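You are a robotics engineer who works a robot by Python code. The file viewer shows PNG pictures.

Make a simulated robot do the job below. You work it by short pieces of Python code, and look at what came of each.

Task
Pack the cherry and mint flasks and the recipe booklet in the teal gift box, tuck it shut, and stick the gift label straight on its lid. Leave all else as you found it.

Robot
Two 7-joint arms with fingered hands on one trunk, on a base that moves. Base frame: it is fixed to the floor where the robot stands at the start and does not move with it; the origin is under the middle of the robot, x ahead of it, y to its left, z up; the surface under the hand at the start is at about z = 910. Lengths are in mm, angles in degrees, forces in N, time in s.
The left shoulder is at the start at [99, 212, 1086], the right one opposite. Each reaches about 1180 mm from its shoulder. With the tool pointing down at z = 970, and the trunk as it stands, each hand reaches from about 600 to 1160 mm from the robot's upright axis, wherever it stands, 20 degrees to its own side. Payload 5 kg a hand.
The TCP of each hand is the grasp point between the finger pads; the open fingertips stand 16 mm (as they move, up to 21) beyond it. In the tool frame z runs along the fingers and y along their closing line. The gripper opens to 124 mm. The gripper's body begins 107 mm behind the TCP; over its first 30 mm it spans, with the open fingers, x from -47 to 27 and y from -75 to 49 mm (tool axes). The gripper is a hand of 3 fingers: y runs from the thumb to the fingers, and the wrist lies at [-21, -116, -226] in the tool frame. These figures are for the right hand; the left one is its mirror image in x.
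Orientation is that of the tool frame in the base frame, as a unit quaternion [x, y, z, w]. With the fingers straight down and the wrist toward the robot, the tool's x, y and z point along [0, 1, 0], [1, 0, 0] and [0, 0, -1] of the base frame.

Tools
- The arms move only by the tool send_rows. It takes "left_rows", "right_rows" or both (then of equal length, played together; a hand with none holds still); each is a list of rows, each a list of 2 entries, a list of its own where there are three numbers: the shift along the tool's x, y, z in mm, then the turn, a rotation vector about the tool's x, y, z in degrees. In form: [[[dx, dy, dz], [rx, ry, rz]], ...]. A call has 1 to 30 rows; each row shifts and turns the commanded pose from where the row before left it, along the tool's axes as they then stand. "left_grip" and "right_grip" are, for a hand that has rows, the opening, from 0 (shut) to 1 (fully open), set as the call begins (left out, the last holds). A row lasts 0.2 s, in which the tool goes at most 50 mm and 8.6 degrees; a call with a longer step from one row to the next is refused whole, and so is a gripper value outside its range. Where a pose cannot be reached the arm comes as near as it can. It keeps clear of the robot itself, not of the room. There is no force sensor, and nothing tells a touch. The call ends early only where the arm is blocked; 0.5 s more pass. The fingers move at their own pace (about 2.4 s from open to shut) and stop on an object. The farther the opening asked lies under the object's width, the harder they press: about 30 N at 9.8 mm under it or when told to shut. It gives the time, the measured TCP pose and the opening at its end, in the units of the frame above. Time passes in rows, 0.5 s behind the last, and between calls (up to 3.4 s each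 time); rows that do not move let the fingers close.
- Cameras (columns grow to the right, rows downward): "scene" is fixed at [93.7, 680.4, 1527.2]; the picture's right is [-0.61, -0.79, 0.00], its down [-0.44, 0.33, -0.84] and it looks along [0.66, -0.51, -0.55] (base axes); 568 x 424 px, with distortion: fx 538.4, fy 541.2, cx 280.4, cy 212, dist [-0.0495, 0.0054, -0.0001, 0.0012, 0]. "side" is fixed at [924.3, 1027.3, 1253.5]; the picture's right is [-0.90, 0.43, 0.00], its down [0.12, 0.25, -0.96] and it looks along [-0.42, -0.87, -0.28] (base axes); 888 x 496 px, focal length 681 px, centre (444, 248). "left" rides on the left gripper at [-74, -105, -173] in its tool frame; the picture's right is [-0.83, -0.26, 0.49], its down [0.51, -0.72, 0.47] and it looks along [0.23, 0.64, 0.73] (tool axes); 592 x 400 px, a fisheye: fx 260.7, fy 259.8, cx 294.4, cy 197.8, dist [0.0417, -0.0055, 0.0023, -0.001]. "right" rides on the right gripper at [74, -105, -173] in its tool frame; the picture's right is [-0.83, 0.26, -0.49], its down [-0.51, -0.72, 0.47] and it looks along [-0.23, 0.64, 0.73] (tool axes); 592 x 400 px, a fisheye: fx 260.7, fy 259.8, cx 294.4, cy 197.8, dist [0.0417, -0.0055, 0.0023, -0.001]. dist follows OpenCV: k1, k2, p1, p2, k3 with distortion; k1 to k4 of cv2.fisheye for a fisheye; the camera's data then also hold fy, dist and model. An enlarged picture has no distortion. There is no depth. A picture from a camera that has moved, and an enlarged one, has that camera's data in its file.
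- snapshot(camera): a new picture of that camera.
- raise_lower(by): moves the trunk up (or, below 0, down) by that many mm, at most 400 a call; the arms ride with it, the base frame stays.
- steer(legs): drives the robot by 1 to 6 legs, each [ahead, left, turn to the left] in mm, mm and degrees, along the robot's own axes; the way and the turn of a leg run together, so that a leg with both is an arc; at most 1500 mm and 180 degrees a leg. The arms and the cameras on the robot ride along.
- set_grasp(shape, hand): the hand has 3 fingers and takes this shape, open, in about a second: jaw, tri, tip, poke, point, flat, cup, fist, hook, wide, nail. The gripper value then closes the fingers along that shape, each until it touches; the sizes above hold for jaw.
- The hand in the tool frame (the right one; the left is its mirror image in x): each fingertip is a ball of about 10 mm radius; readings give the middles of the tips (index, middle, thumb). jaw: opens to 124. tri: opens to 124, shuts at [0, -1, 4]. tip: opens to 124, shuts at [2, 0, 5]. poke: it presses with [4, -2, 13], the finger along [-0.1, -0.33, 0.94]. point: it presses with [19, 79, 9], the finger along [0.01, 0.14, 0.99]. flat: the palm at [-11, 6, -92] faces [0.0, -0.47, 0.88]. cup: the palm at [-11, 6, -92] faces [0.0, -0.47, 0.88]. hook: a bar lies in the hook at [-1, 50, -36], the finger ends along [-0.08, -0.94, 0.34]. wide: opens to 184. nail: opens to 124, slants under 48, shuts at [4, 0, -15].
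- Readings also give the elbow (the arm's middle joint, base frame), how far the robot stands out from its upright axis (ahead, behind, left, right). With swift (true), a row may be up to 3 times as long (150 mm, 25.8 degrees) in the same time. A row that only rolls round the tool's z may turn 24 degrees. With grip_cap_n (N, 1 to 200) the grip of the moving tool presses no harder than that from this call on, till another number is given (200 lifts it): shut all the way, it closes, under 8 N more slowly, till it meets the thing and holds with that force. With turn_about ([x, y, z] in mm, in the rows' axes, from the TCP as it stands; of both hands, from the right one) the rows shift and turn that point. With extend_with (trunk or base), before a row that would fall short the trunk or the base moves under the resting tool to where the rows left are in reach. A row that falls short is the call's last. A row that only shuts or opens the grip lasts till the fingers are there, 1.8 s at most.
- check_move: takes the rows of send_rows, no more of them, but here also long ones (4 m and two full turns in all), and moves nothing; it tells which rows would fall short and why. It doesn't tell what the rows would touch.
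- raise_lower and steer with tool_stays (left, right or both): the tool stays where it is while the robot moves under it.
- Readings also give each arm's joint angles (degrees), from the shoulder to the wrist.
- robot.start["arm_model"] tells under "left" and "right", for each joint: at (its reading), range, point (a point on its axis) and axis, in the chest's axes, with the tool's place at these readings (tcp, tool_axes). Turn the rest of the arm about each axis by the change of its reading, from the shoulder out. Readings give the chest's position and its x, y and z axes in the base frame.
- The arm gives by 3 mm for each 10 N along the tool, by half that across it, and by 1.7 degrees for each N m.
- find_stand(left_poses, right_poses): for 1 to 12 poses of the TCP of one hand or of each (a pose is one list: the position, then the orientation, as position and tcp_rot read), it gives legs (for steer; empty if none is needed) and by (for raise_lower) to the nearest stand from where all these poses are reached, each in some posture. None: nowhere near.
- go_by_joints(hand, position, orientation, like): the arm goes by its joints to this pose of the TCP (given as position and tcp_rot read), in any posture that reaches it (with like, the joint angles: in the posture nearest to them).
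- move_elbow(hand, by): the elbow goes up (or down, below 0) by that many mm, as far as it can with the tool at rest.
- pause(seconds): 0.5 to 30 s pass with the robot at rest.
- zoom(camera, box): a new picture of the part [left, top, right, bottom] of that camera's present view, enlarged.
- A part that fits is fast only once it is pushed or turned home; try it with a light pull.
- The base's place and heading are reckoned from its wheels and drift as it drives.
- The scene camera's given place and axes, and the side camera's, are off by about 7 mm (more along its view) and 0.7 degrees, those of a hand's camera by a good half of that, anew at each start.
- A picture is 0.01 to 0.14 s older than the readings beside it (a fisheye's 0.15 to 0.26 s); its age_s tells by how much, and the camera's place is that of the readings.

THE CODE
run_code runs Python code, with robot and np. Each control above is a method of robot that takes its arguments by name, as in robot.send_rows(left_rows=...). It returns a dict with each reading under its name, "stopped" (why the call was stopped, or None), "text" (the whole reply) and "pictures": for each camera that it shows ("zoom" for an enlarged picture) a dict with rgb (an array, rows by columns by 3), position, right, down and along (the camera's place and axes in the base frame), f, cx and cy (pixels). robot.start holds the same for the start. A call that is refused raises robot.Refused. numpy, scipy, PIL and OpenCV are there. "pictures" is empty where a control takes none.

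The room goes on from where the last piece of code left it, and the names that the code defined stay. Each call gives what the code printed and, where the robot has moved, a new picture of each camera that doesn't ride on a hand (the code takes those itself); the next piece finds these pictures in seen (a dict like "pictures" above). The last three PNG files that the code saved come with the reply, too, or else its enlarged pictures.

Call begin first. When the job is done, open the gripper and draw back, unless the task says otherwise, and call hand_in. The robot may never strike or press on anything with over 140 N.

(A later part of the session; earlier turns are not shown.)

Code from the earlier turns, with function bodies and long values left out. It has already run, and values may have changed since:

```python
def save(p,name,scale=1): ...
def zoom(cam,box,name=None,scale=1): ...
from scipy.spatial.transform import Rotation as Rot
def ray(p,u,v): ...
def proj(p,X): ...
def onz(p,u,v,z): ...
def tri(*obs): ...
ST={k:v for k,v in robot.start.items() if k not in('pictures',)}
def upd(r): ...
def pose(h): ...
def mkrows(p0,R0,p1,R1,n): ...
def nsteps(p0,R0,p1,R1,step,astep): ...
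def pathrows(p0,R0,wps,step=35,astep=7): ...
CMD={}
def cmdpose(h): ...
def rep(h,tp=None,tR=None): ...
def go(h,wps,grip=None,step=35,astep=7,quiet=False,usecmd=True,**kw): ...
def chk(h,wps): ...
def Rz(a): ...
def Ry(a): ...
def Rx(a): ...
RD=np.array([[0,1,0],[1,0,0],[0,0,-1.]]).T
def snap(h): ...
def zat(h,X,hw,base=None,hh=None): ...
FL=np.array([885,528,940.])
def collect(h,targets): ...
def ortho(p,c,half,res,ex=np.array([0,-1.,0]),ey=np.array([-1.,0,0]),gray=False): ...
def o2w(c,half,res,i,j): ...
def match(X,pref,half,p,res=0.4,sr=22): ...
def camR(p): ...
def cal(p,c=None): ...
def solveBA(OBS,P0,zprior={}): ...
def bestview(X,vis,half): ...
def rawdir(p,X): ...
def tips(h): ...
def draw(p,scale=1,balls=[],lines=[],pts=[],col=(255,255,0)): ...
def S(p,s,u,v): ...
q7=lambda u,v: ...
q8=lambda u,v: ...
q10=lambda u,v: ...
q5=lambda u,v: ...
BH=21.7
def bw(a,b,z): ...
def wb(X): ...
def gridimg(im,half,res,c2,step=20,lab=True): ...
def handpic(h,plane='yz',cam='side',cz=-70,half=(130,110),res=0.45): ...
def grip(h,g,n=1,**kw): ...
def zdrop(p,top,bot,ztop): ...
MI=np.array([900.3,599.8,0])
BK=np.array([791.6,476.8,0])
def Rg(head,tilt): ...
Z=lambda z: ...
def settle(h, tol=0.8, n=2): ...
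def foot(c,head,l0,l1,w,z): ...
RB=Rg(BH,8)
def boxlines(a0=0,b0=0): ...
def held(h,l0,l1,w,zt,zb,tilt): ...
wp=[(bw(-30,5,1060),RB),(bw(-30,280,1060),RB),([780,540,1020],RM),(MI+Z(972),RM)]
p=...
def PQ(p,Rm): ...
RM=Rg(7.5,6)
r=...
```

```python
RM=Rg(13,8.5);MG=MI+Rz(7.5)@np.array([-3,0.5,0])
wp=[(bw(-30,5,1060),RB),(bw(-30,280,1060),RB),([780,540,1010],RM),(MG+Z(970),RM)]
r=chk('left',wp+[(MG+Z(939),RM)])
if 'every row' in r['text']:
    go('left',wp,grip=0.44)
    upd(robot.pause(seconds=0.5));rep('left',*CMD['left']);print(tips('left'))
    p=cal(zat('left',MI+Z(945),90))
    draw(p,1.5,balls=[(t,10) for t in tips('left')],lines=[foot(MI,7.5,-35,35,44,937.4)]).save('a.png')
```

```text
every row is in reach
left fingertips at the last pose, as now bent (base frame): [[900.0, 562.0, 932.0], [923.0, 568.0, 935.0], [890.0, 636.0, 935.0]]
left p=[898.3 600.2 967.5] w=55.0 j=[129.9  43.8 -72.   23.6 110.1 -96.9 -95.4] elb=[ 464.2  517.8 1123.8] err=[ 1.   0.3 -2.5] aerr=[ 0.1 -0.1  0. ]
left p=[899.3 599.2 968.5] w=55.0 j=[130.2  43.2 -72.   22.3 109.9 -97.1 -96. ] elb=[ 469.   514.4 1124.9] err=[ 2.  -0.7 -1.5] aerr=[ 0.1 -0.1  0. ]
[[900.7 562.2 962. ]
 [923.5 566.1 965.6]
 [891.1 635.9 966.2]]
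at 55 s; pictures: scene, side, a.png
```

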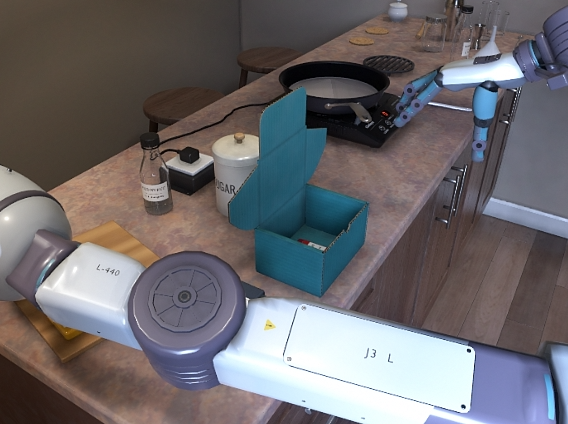

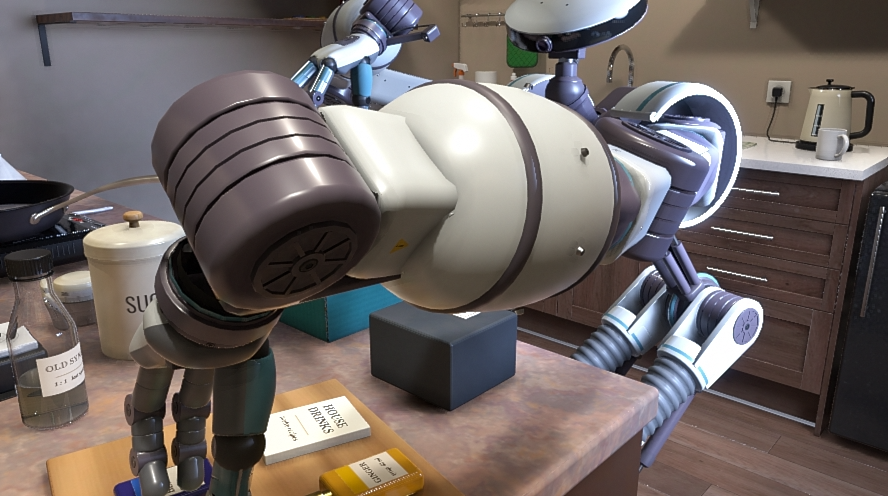

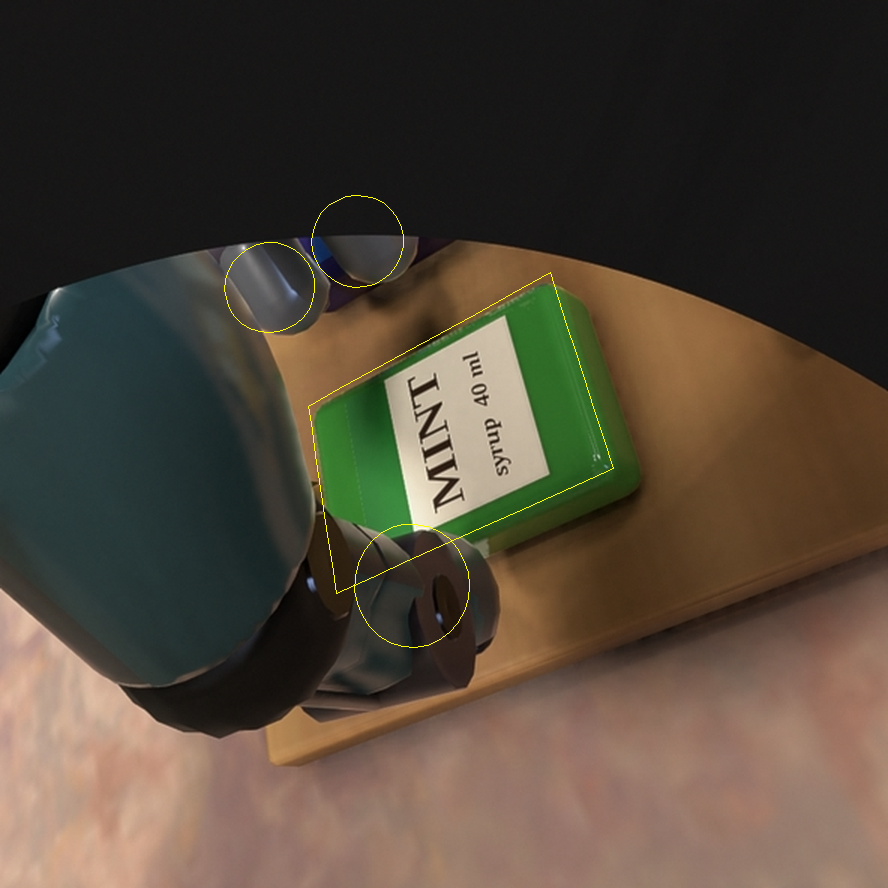

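```python
CMD.pop('left')
MG=MI+Rz(7.5)@np.array([-2,2,0])
go('left',[(MG+Z(950),RM)],step=10)
go('left',[(MG+Z(939.5),RM)],step=6)
upd(robot.pause(seconds=0.5));rep('left',*CMD['left']);print(tips('left'))
grip('left',0.27,n=4)
rep('left',*CMD['left'])
go('left',[(MG+Z(975)+np.array([-5,-2,0]),RM)],step=10)
print(ST['left_fingertips'])
p=cal(zat('left',pose('left')[0],90));save(p,'b.png',1.3)
```

```text
left p=[895.4 603.5 950.1] w=55.0 j=[128.3  44.4 -71.2  24.3 109.9 -96.  -96. ] elb=[ 464.1  521.2 1112.9] err=[-2.7  2.   0.1] aerr=[ 0.1 -0.3  0. ]
left p=[896.1 602.5 939.6] w=55.3 j=[127.3  44.7 -70.7  25.  110.  -95.3 -96. ] elb=[ 462.6  522.4 1106.1] err=[-2.   1.   0.1] aerr=[ 0.1 -0.1  0. ]
left p=[896.2 602.4 939.5] w=55.3 j=[127.3  44.7 -70.7  25.  110.  -95.3 -96. ] elb=[ 462.6  522.4 1106.1] err=[-1.9  0.9  0. ] aerr=[ 0.1 -0.3  0. ]
[[897.6 565.4 933. ]
 [920.4 569.3 936.6]
 [888.  639.1 937.2]]
left w 39.6 [[-8.3, 28.6, 5.3], [15.6, 31.9, 5.4], [-0.3, -30.6, 3.1]] None
left p=[896.2 602.2 939.8] w=39.6 j=[127.3  44.7 -70.7  25.  110.  -95.3 -95.9] elb=[ 462.6  522.4 1106.1] err=[-1.9  0.7  0.3] aerr=[ 0.1 -0.3  0. ]
left p=[891.4 600.8 975.9] w=39.6 j=[130.5  45.4 -73.7  26.4 111.7 -96.5 -94. ] elb=[ 458.1  527.1 1125.6] err=[-1.7  1.3  0.9] aerr=[ 0.2 -0.1 -0.1]
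[[-8.3, 28.6, 5.3], [15.0, 31.4, 5.2], [-0.3, -30.6, 3.1]]
at 61 s; pictures: scene, side, b.png
```

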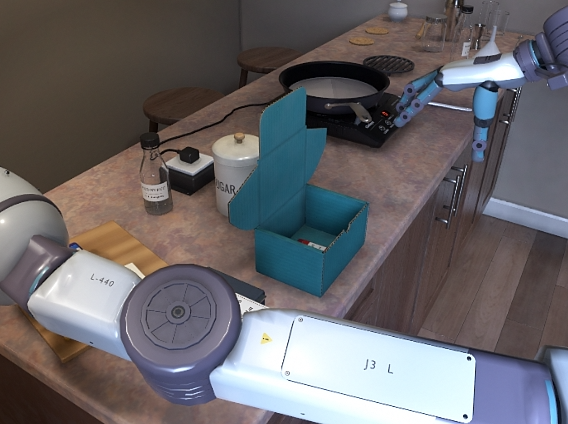

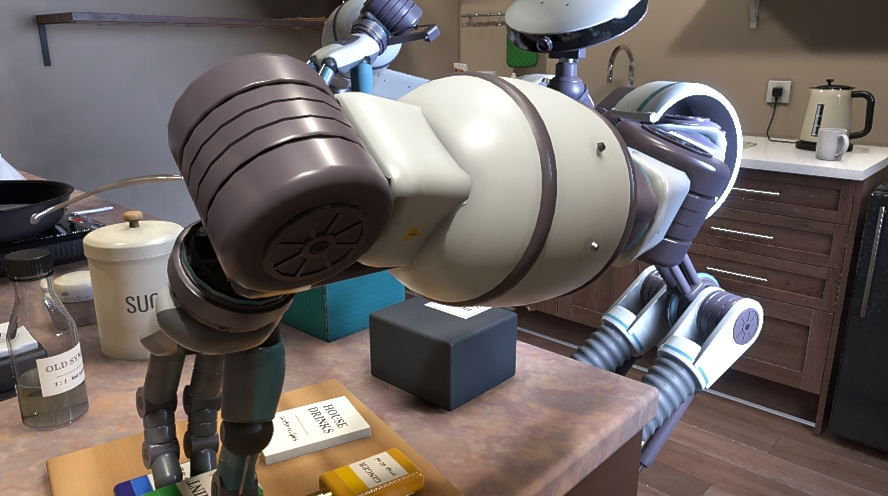

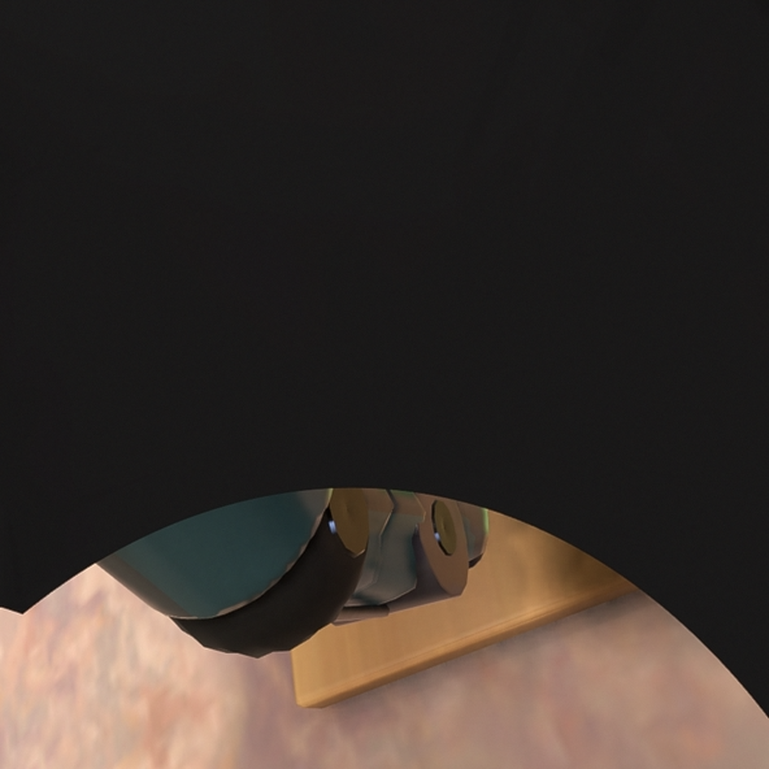

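```python
RB2=Rg(BH+5,8.5)
wp=[([800,550,1030],Rg(15,8.5)),(bw(100,300,1055),Rg(20,8.5)),(bw(-30,280,1055),RB2),(bw(-30,5,1055),RB2),(bw(-10,6,1035),RB2)]
r=chk('left',wp)
go('left',wp)
upd(robot.pause(seconds=0.5));rep('left',*CMD['left'])
pR=cal(zat('right',bw(0,0,1000),70));save(pR,'a.png',1.5)
pL=cal(zat('left',bw(0,0,1000),100));save(pL,'b.png',1.5)
s1=cal(zat('scene',FL,70));save(s1,'c.png')
```

```text
every row is in reach
left fingertips at the last pose, as now bent (base frame): [[677.0, 136.0, 1030.0], [699.0, 145.0, 1033.0], [657.0, 194.0, 1033.0]]
left p=[ 669.2  168.7 1038.5] w=39.9 j=[129.7  60.1 -71.7 117.3  97.4 -70.4  -6.6] elb=[ 363.2  610.5 1118. ] err=[-2.7  3.3  3.5] aerr=[-0.3  0.1  0.1]
left p=[ 669.4  169.1 1038.4] w=39.9 j=[129.7  60.1 -71.7 117.3  97.4 -70.4  -6.6] elb=[ 363.2  610.5 1118. ] err=[-2.5  3.7  3.4] aerr=[-0.3  0.1  0.1]
at 67 s; pictures: scene, side, a.png, b.png, c.png
```

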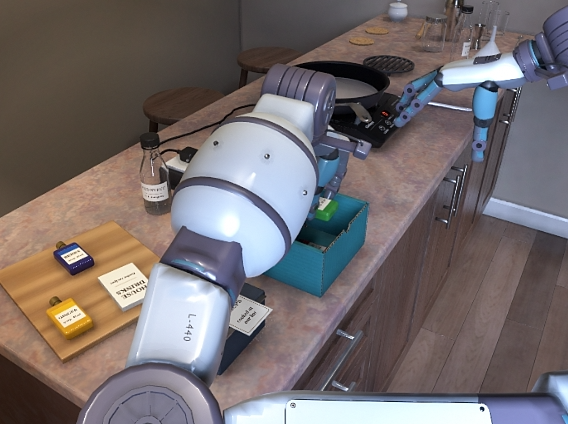

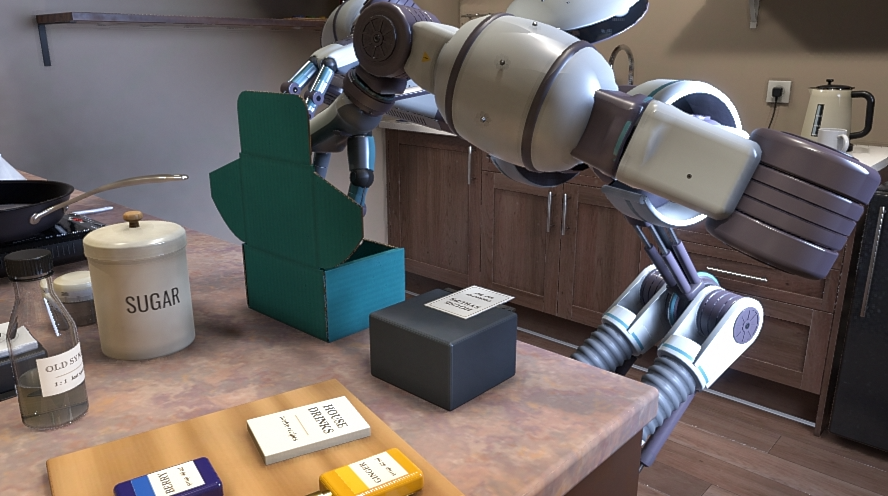

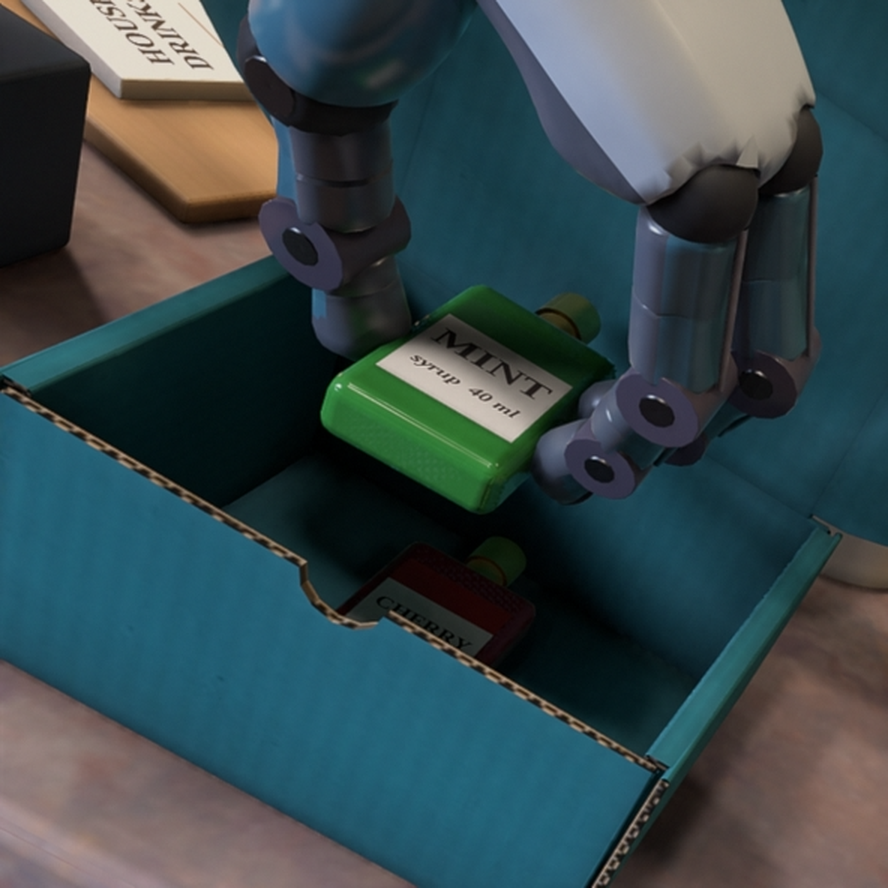

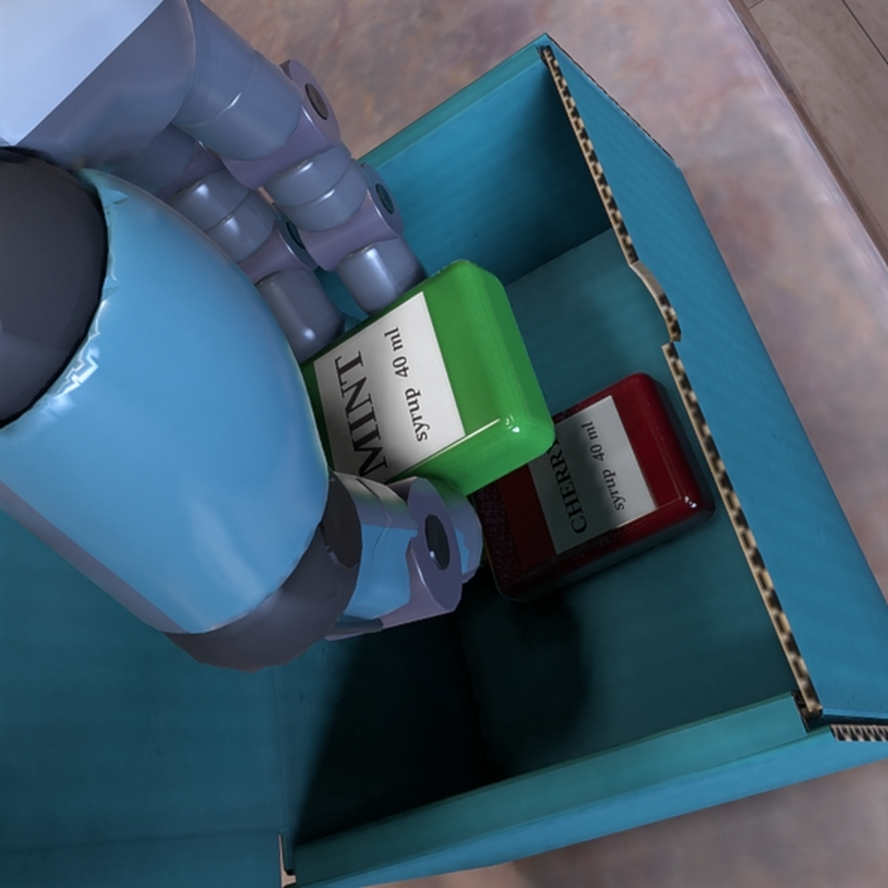

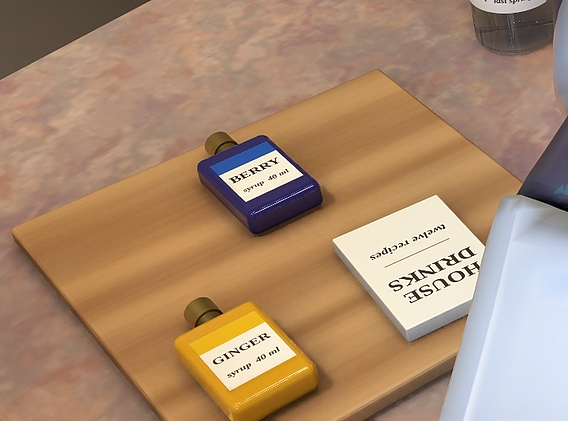

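```python
a=tri(S(pR,1.5,377,365),S(pL,1.5,467,434));b=tri(S(pR,1.5,511,444),S(pL,1.5,423,292));c=tri(S(pR,1.5,573,389),S(pL,1.5,314,363))
for x in(a,b,c): print(wb(x[0]),x[1])
for uv in[(657,511),(611,395),(557,554)]: print(wb(onz(*S(pL,1.5,*uv),929)))
print(wb(pose('left')[0]))
```

```text
[ -30.1   25.9 1034.5] [0.2 0.2]
[ -28.2   -9.7 1034.5] [0.1 0.1]
[   5.9   -8.  1034.3] [0.2 0.2]
[-24.4  22.1 929. ]
[-23.1 -14.8 929. ]
[  9.7  22.2 929. ]
[ -10.9   10.4 1038.4]
at 67 s; pictures: none, as the robot has not moved
```

```python
CMD.pop('left')
RB2=Rg(BH+3,8.5)
go('left',[(bw(-6,6,1000),RB2),(bw(-6,6,962),RB2)],step=15)
upd(robot.pause(seconds=0.5));settle('left',n=1)
go('left',[(bw(-6,6,951),RB2)],step=5)
upd(robot.pause(seconds=0.5));rep('left',*CMD['left'])
grip('left',0.45,n=4)
go('left',[(bw(-6,6,985),RB2)],step=12)
go('left',[(bw(-15,6,1060),RB2)],step=30)
pR=cal(zat('right',bw(0,0,1000),85));draw(pR,1.5,lines=boxlines()[2:]).save('a.png')
pL=cal(zat('left',bw(0,0,950),90));draw(pL,1.5,lines=boxlines()[2:]).save('b.png')
```

```text
left p=[677.1 165.9 960.4] w=39.8 j=[124.7  61.1 -75.3 119.1  92.8 -64.3  -9.4] elb=[ 361.4  612.6 1090.5] err=[ 1.5 -1.  -1.6] aerr=[ 0.2 -0.3 -0.2]
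left p=[674.2 165.3 960.7] w=39.8 j=[124.8  61.2 -75.2 119.3  92.9 -64.5  -9.3] elb=[ 360.3  612.6 1089.6] err=[-1.4 -1.6 -1.3] aerr=[ 0.2 -0.3 -0.2]
left p=[675.3 165.2 950. ] w=39.8 j=[123.8  61.4 -75.4 119.6  92.  -63.7  -9.4] elb=[ 360.1  615.2 1081.9] err=[-0.3 -1.7 -1. ] aerr=[ 0.2 -0.3 -0.2]
left p=[675.4 165.2 949.8] w=39.8 j=[123.8  61.4 -75.4 119.6  92.  -63.7  -9.4] elb=[ 360.1  615.2 1081.9] err=[-0.2 -1.7 -1.2] aerr=[ 0.2 -0.1 -0.2]
left w 54.8 [[-9.4, 37.4, 5.5], [15.3, 37.6, 4.8], [1.4, -39.6, 3.5]] None
left p=[674.  165.6 984. ] w=54.8 j=[125.8  60.6 -73.3 118.6  94.5 -66.8  -9.2] elb=[ 363.1  610.9 1092.3] err=[-1.6 -1.3 -1. ] aerr=[ 0.2 -0.3 -0.2]
left p=[ 665.9  161.  1061.1] w=55.5 j=[132.7  58.9 -70.8 116.3 100.2 -72.7  -7.9] elb=[ 372.5  605.5 1124.1] err=[-1.3 -2.5  1.1] aerr=[ 0.1 -0.3 -0.1]
at 75 s; pictures: scene, side, a.png, b.png
```

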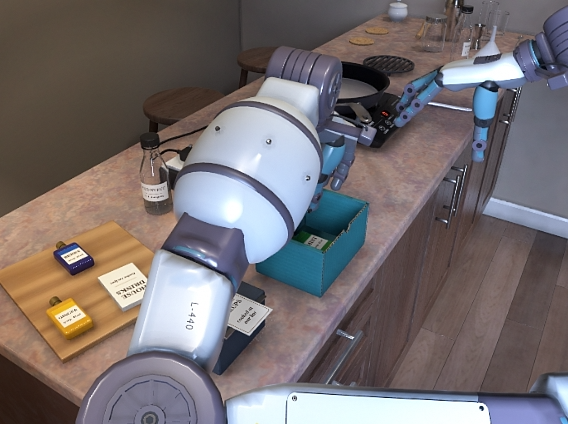

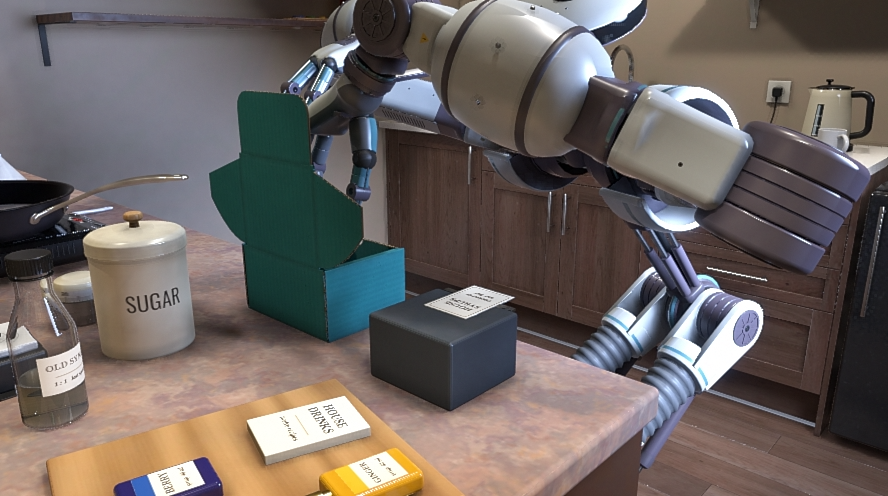

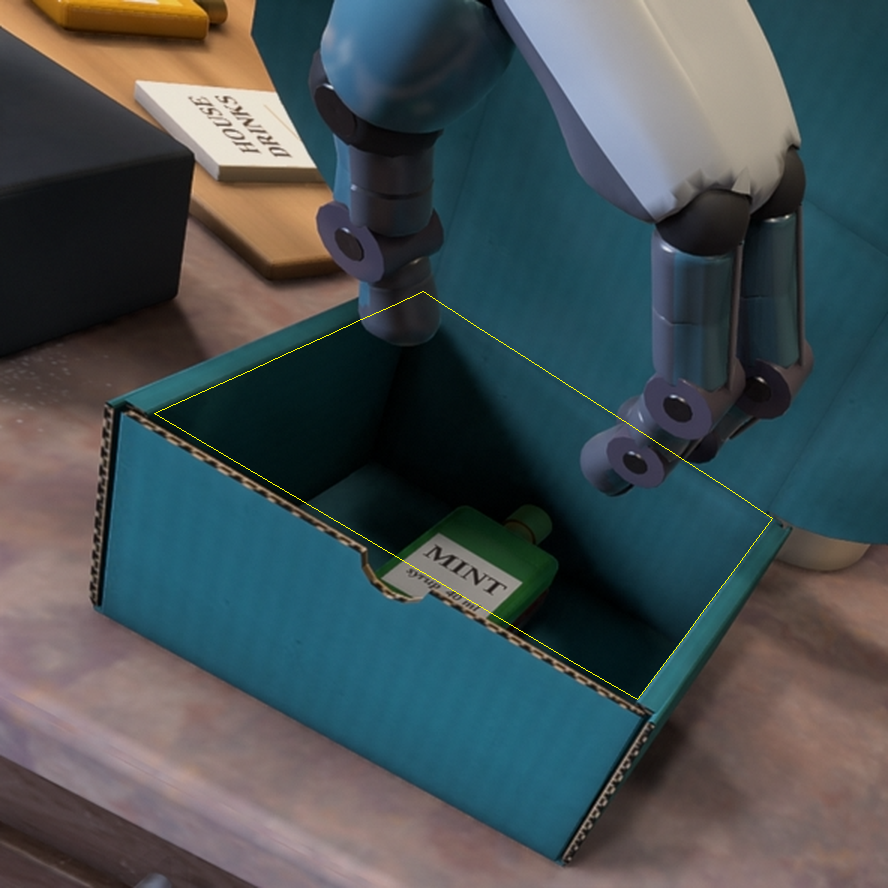

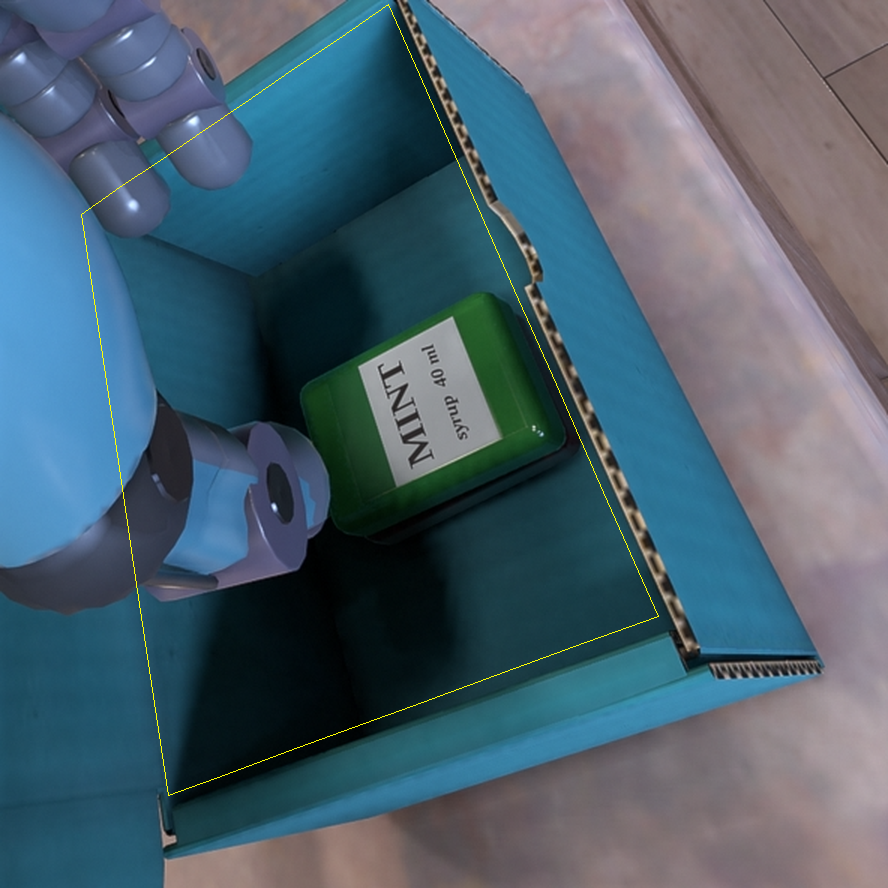

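```python
CMD.pop('left')
RK=Rg(2.4,3);KG=BK+Rz(2.4)@np.array([-5,0,0])
wp=[(bw(-30,5,1060),RB),(bw(-30,280,1060),RB),(bw(100,300,1050),Rg(10,5)),(KG+Z(1000),RK),(KG+Z(955),RK)]
r=chk('left',wp+[(KG+Z(938),RK)])
if 'every row' in r['text']:
    go('left',wp,grip=0.62)
    upd(robot.pause(seconds=0.5));rep('left',*CMD['left']);print(tips('left'))
    p=cal(zat('left',BK+Z(935),100))
    draw(p,1.5,balls=[(t,10) for t in tips('left')],lines=[foot(BK,2.4,-47.2,47.2,64.5,929)]).save('a.png')
```

```text
every row is in reach
left fingertips at the last pose, as now bent (base frame): [[779.0, 440.0, 931.0], [803.0, 440.0, 932.0], [785.0, 515.0, 933.0]]
left p=[787.4 477.2 953.8] w=73.1 j=[124.2  61.  -72.1  69.4 119.1 -93.6 -75.4] elb=[ 363.7  613.3 1076.5] err=[ 0.8  0.6 -1.2] aerr=[ 0.2  0.4 -0.1]
left p=[787.4 477.5 953.7] w=73.1 j=[124.2  61.  -72.1  69.4 119.1 -93.6 -75.4] elb=[ 360.2  610.2 1076. ] err=[ 0.8  0.9 -1.3] aerr=[ 0.   0.4 -0.1]
[[780.8 428.8 947.6]
 [805.  429.9 949.3]
 [785.3 527.4 950.3]]
at 80 s; pictures: scene, side, a.png
```

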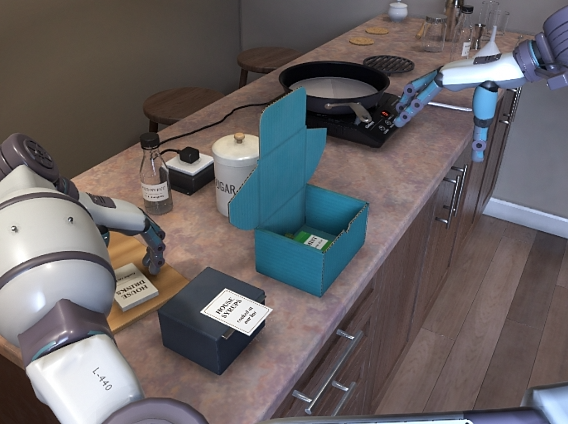

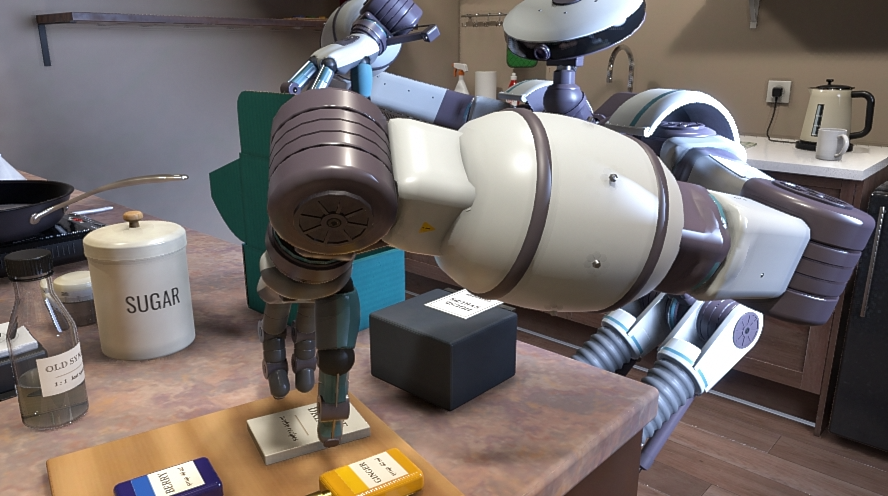

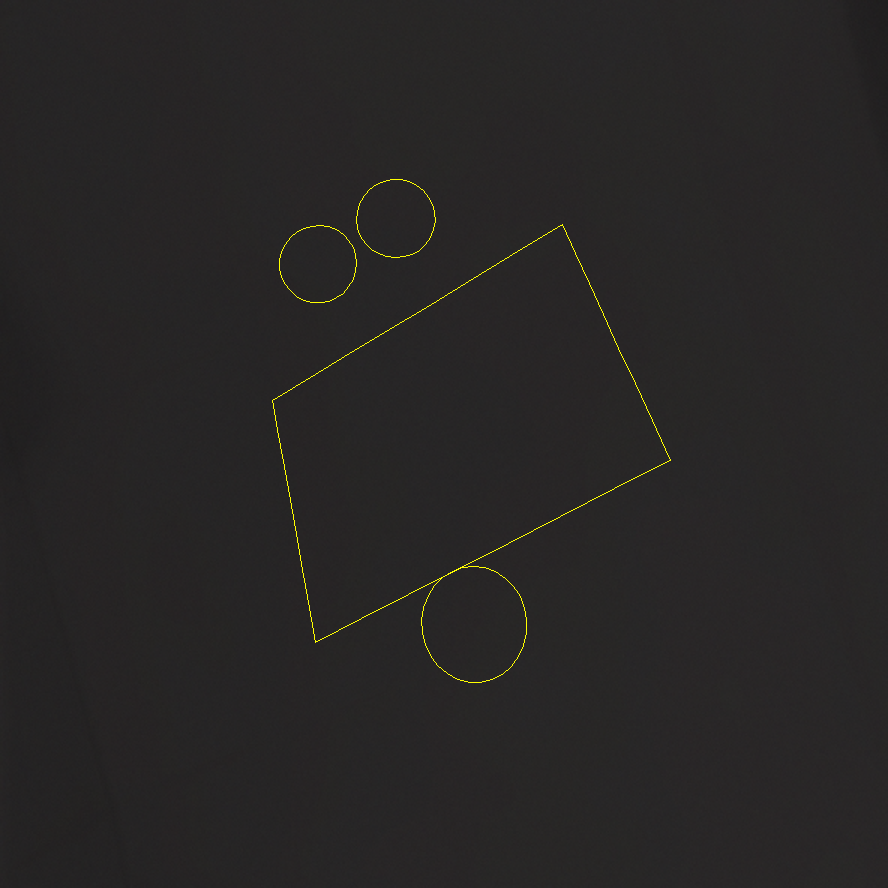

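```python
go('left',[(KG+Z(938.5),RK)],step=6)
upd(robot.pause(seconds=0.5));rep('left',*CMD['left']);print(tips('left'))
s1=cal(zat('side',BK+Z(940),80,hh=50));save(s1,'a.png')
grip('left',0.45,n=5)
rep('left',*CMD['left'])
s1=cal(zat('side',BK+Z(940),80,hh=50));save(s1,'b.png')
go('left',[(KG+Z(955),RK)],step=6)
print(ST['left_fingertips'])
s1=cal(zat('side',BK+Z(940),80,hh=50));save(s1,'c.png')
```

```text
left p=[787.8 478.8 937.8] w=73.2 j=[123.   61.2 -73.2  69.4 119.6 -92.1 -76.7] elb=[ 361.1  614.8 1076.2] err=[ 1.2  2.2 -0.7] aerr=[-0.1  0.2 -0.1]
left p=[787.7 478.7 937.7] w=73.1 j=[123.   61.3 -73.2  69.4 119.7 -92.  -76.7] elb=[ 361.1  614.8 1076.2] err=[ 1.1  2.1 -0.8] aerr=[-0.2  0.2 -0.1]
[[781.1 430.  931.8]
 [805.3 431.1 933.5]
 [785.6 528.5 934.1]]
left w 59.6 [[-9.0, 40.9, 5.3], [15.6, 41.2, 5.0], [-0.2, -37.0, 3.1]] None
left p=[788.  477.7 938.9] w=59.6 j=[123.   61.3 -73.2  69.5 119.7 -92.  -76.6] elb=[ 361.1  614.8 1076.2] err=[1.4 1.1 0.4] aerr=[-0.2  0.2 -0.1]
left p=[786.3 477.6 951.7] w=49.9 j=[123.5  61.2 -73.2  69.6 119.4 -92.5 -76.1] elb=[ 359.   613.4 1085.8] err=[-0.3  1.  -3.3] aerr=[ 0.   0.3 -0.1]
[[-8.0, 36.5, 4.6], [15.4, 35.3, 5.2], [-0.2, -35.3, 3.9]]
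at 84 s; pictures: scene, side, a.png, b.png, c.png
```

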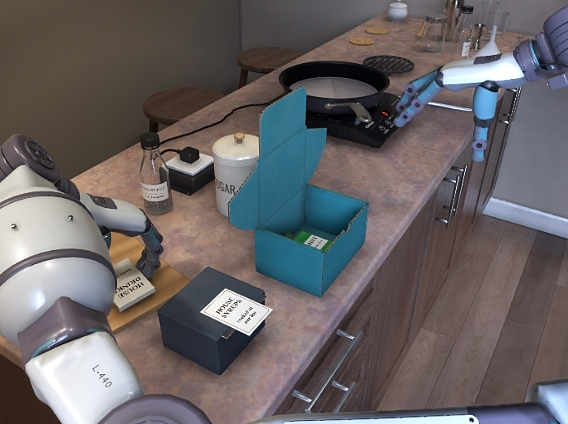

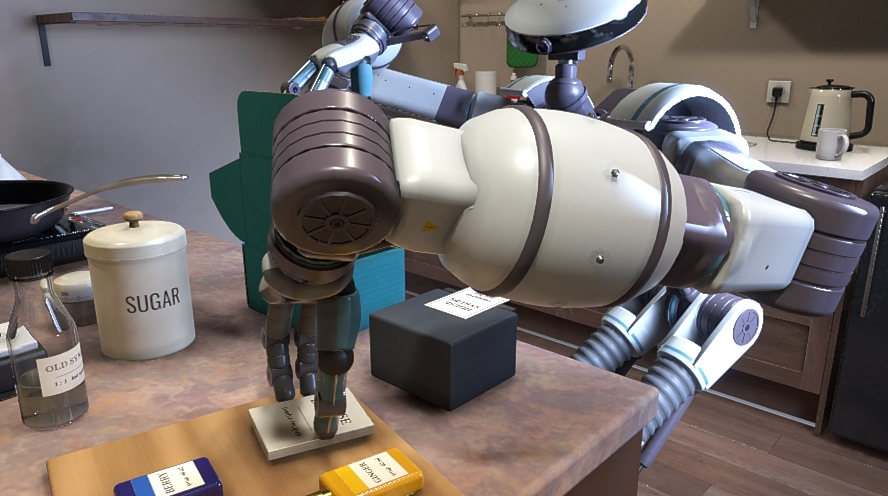

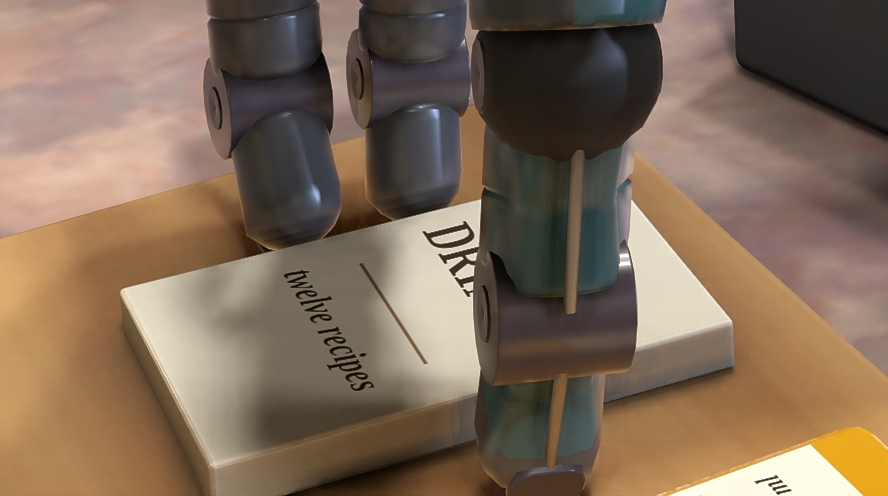

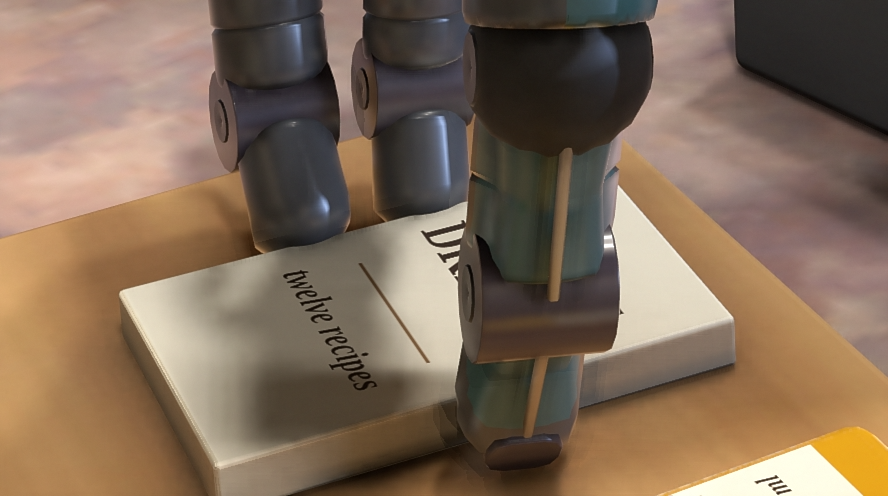

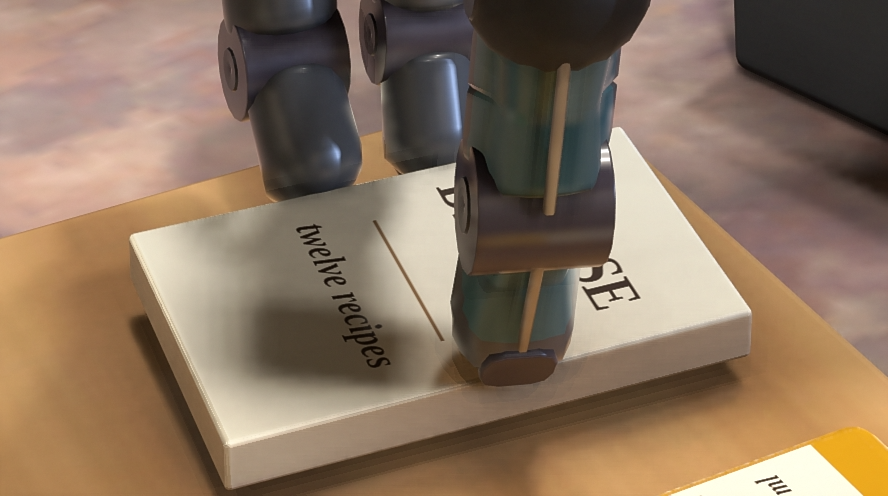

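```python
go('left',[(KG+Z(948),RK)],step=4)
s1=cal(zat('side',BK+Z(935),80,hh=50));save(s1,'a.png')
grip('left',0.66,n=5)
go('left',[(KG+Z(960),RK)],step=8)
s1=cal(zat('side',BK+Z(935),80,hh=50));draw(s1,1,balls=[(t,10) for t in tips('left')],lines=[foot(BK,2.4,-47.2,47.2,64.5,929)]).save('b.png')
```

```text
left p=[785.9 477.2 946.4] w=55.3 j=[123.   61.3 -73.1  69.8 119.4 -92.2 -76.3] elb=[ 362.   614.5 1080.7] err=[-0.7  0.6 -1.6] aerr=[ 0.   0.3 -0.1]
left w 78.3 [[-8.6, 50.6, 5.4], [15.4, 50.4, 4.8], [0.1, -52.1, 2.7]] None
left p=[786.5 476.8 958.6] w=78.3 j=[123.6  61.1 -72.5  69.6 119.2 -93.1 -75.5] elb=[ 360.5  613.9 1084.2] err=[-0.1  0.2 -1.4] aerr=[ 0.   0.3 -0.1]
at 87 s; pictures: scene, side, a.png, b.png
```

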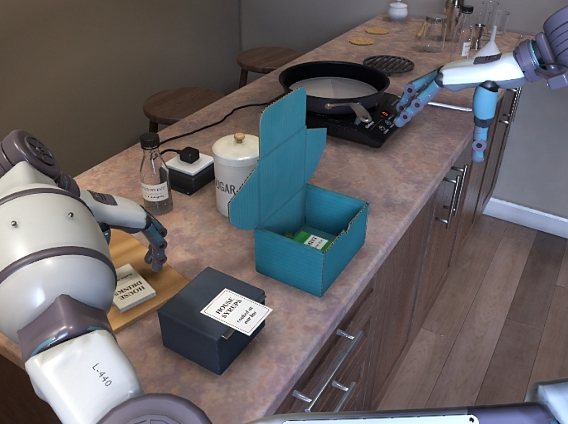

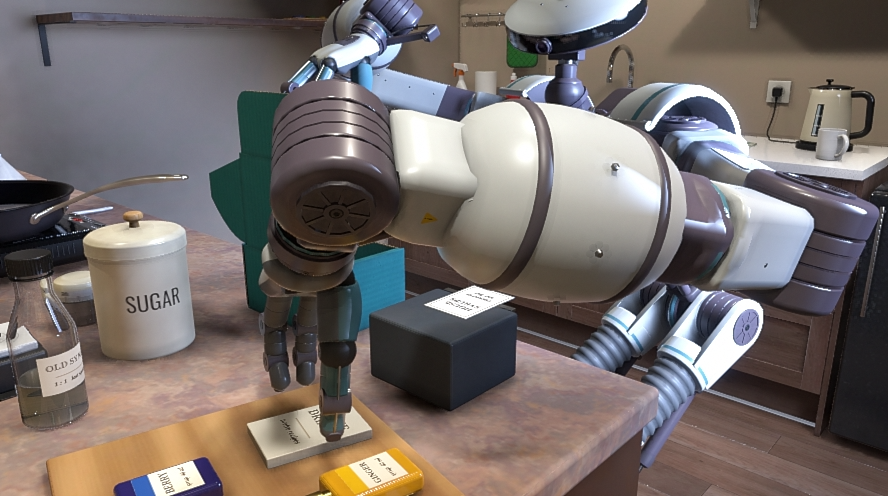

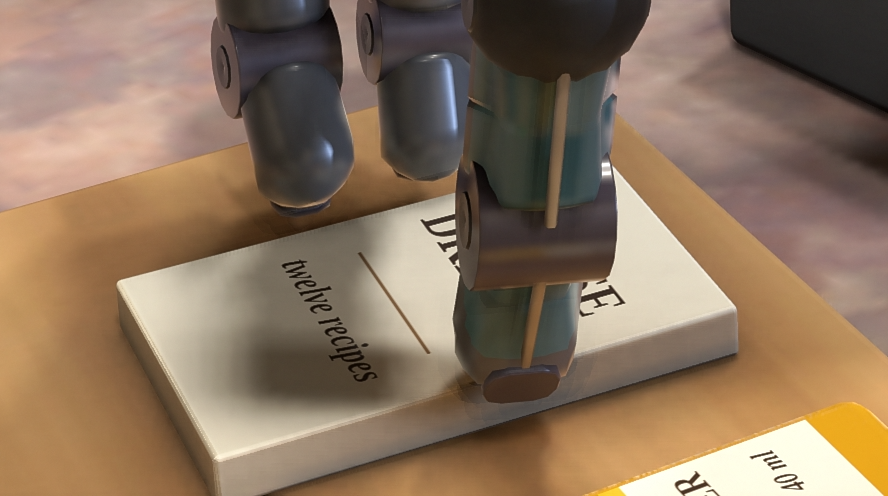

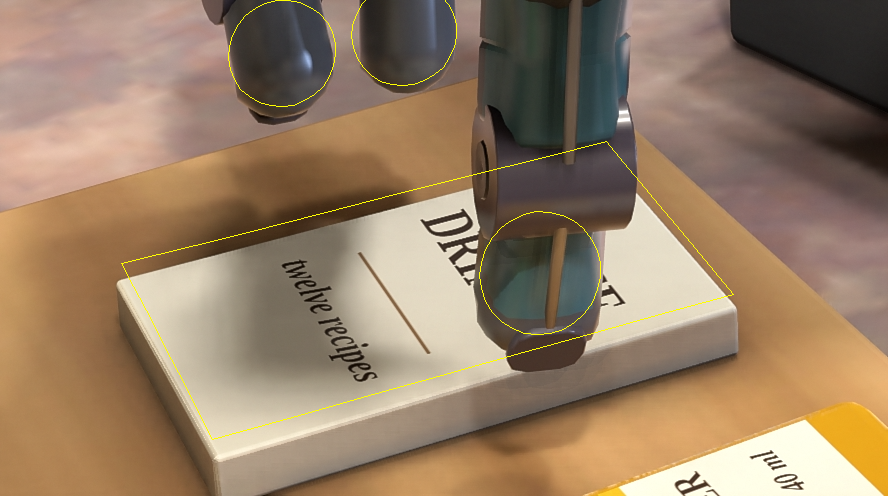

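```python
cs=np.array([onz(s1,*uv,929) for uv in [(117,282),(215,458),(737,308)]]);print(cs)
BK=(cs[0]+cs[2])/2;BK[2]=0;e=cs[1]-cs[2];hk=np.degrees(np.arctan2(e[1],e[0]));print(BK,hk)
def Rg2(head,tilt,roll): return Rz(head)@Ry(-tilt)@Rx(-roll)@Rz(-90)@RD
RK=Rg2(hk,2,3.5);print(RK@np.array([0,-40,4]))
KG=BK+Rz(hk)@np.array([-4,0,0])
CMD.pop('left')
go('left',[(KG+Z(950),RK)],step=10,grip=0.62)
go('left',[(KG+Z(936.5),RK)],step=5)
upd(robot.pause(seconds=0.5));rep('left',*CMD['left']);print(tips('left'))
s1=cal(zat('side',BK+Z(935),80,hh=50));save(s1,'a.png')
grip('left',0.42,n=6,grip_cap_n=10)
rep('left',*CMD['left']);print(tips('left'))
s1=cal(zat('side',BK+Z(935),80,hh=50));save(s1,'b.png')
```

```text
[[842.2 453.  929. ]
 [838.2 516.8 929. ]
 [744.2 511.8 929. ]]
[793.2 482.4   0. ] 3.0376865192257023
[-1.9 39.6 -6.4]
left p=[787.3 482.3 949.2] w=76.1 j=[121.9  61.1 -71.6  67.2 122.  -92.8 -77. ] elb=[ 360.3  612.7 1077.6] err=[-1.9  0.1 -0.8] aerr=[ 0.  -0.1  0.2]
left p=[788.2 483.  940.4] w=76.1 j=[121.   61.2 -71.4  67.5 121.4 -92.2 -77.5] elb=[ 360.2  617.4 1071.8] err=[-1.   0.8  3.9] aerr=[ 0.6 -0.2  0.1]
left p=[788.4 483.  940.6] w=77.4 j=[121.1  61.2 -71.5  67.5 121.2 -92.3 -77.4] elb=[ 360.3  615.1 1072.9] err=[-0.8  0.8  4.1] aerr=[ 0.7 -0.3  0.1]
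[[781.8 434.8 937.3]
 [807.1 436.  938.3]
 [787.6 531.8 935.1]]
left w 57.9 [[-8.9, 33.8, 3.9], [15.0, 32.8, 4.6], [1.3, -46.6, 4.2]] None
left p=[786.7 485.2 940. ] w=57.9 j=[121.1  61.2 -71.5  67.5 121.2 -92.3 -77.4] elb=[ 358.   616.1 1074.2] err=[-2.5  3.   3.5] aerr=[ 0.8 -0.2  0.4]
[[779.9 450.8 937.4]
 [803.7 453.2 937.5]
 [785.5 531.6 933.7]]
at 92 s; pictures: scene, side, a.png, b.png
```

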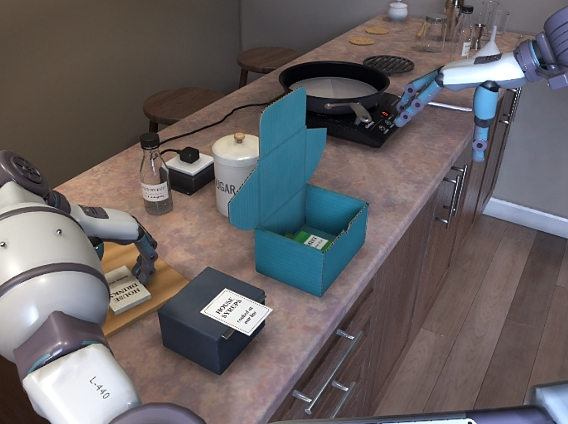

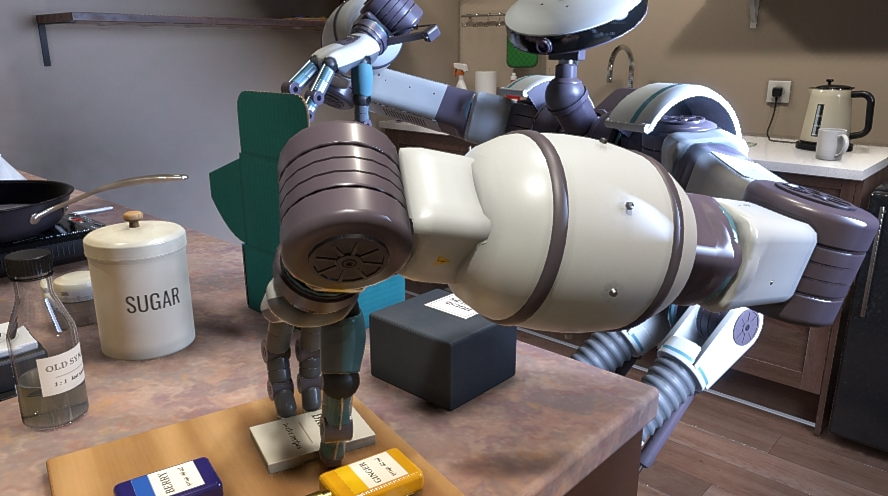

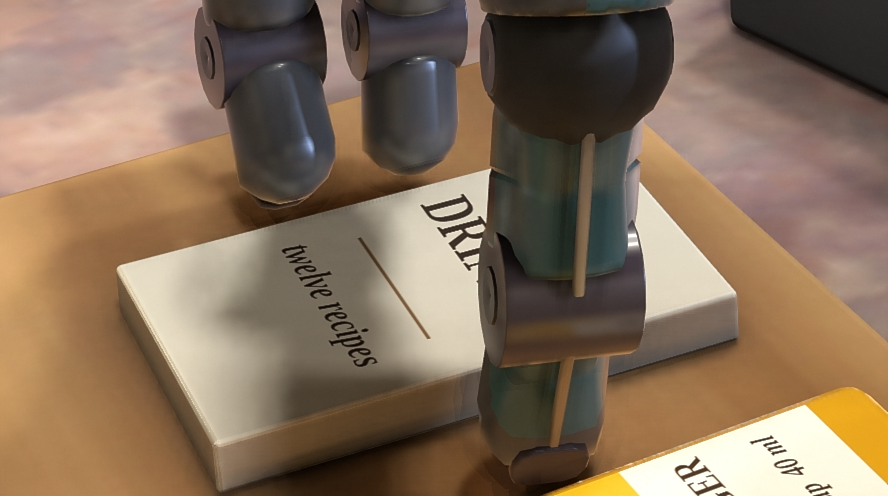

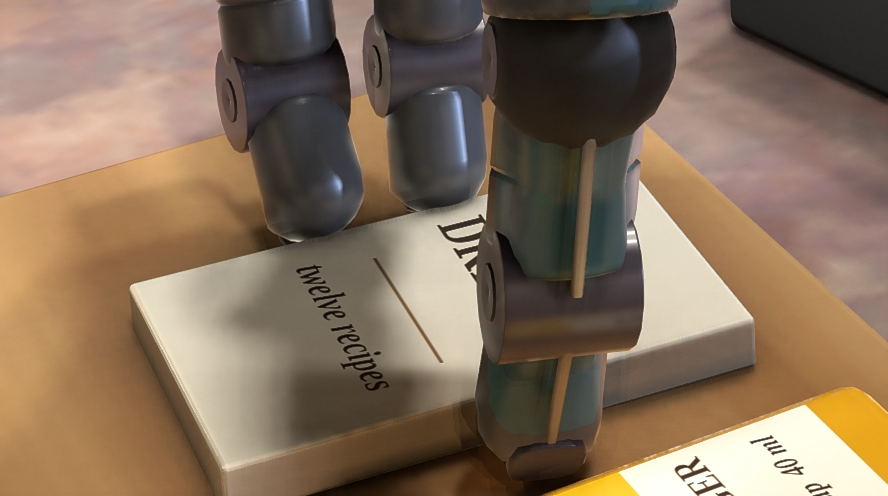

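```python
go('left',[(KG+Z(940)+np.array([0,5,0]),RK)],step=2)
print(ST['left_fingertips'])
go('left',[(KG+Z(958)+np.array([0,5,0]),RK)],step=4)
upd(robot.pause(seconds=1));rep('left',*CMD['left']);print(ST['left_fingertips'])
s1=cal(zat('side',BK+Z(945),80,hh=50));save(s1,'a.png')
s2=cal(zat('scene',BK+Z(945),50,hh=40));save(s2,'b.png',1.5)
```

```text
left p=[788.6 488.  941.2] w=56.5 j=[121.   61.2 -71.2  66.7 121.6 -92.7 -77.9] elb=[ 360.   618.3 1073.4] err=[-0.6  0.8  1.2] aerr=[ 0.1 -0.2  0.1]
[[-8.9, 33.8, 3.9], [15.7, 34.8, 4.9], [0.1, -44.1, 4.4]]
left p=[787.7 486.2 958.5] w=48.8 j=[122.5  61.  -71.7  66.4 122.  -93.6 -77.2] elb=[ 360.8  613.3 1079.5] err=[-1.5 -1.   0.5] aerr=[ 0.  -0.1  0.2]
left p=[787.8 486.3 958.2] w=51.1 j=[122.5  61.  -71.7  66.4 122.  -93.6 -77.3] elb=[ 360.8  613.3 1079.5] err=[-1.4 -0.9  0.2] aerr=[ 0.  -0.1  0.2]
[[-8.9, 35.0, 5.2], [15.6, 35.5, 4.8], [0.0, -37.7, 3.8]]
at 96 s; pictures: scene, side, a.png, b.png
```

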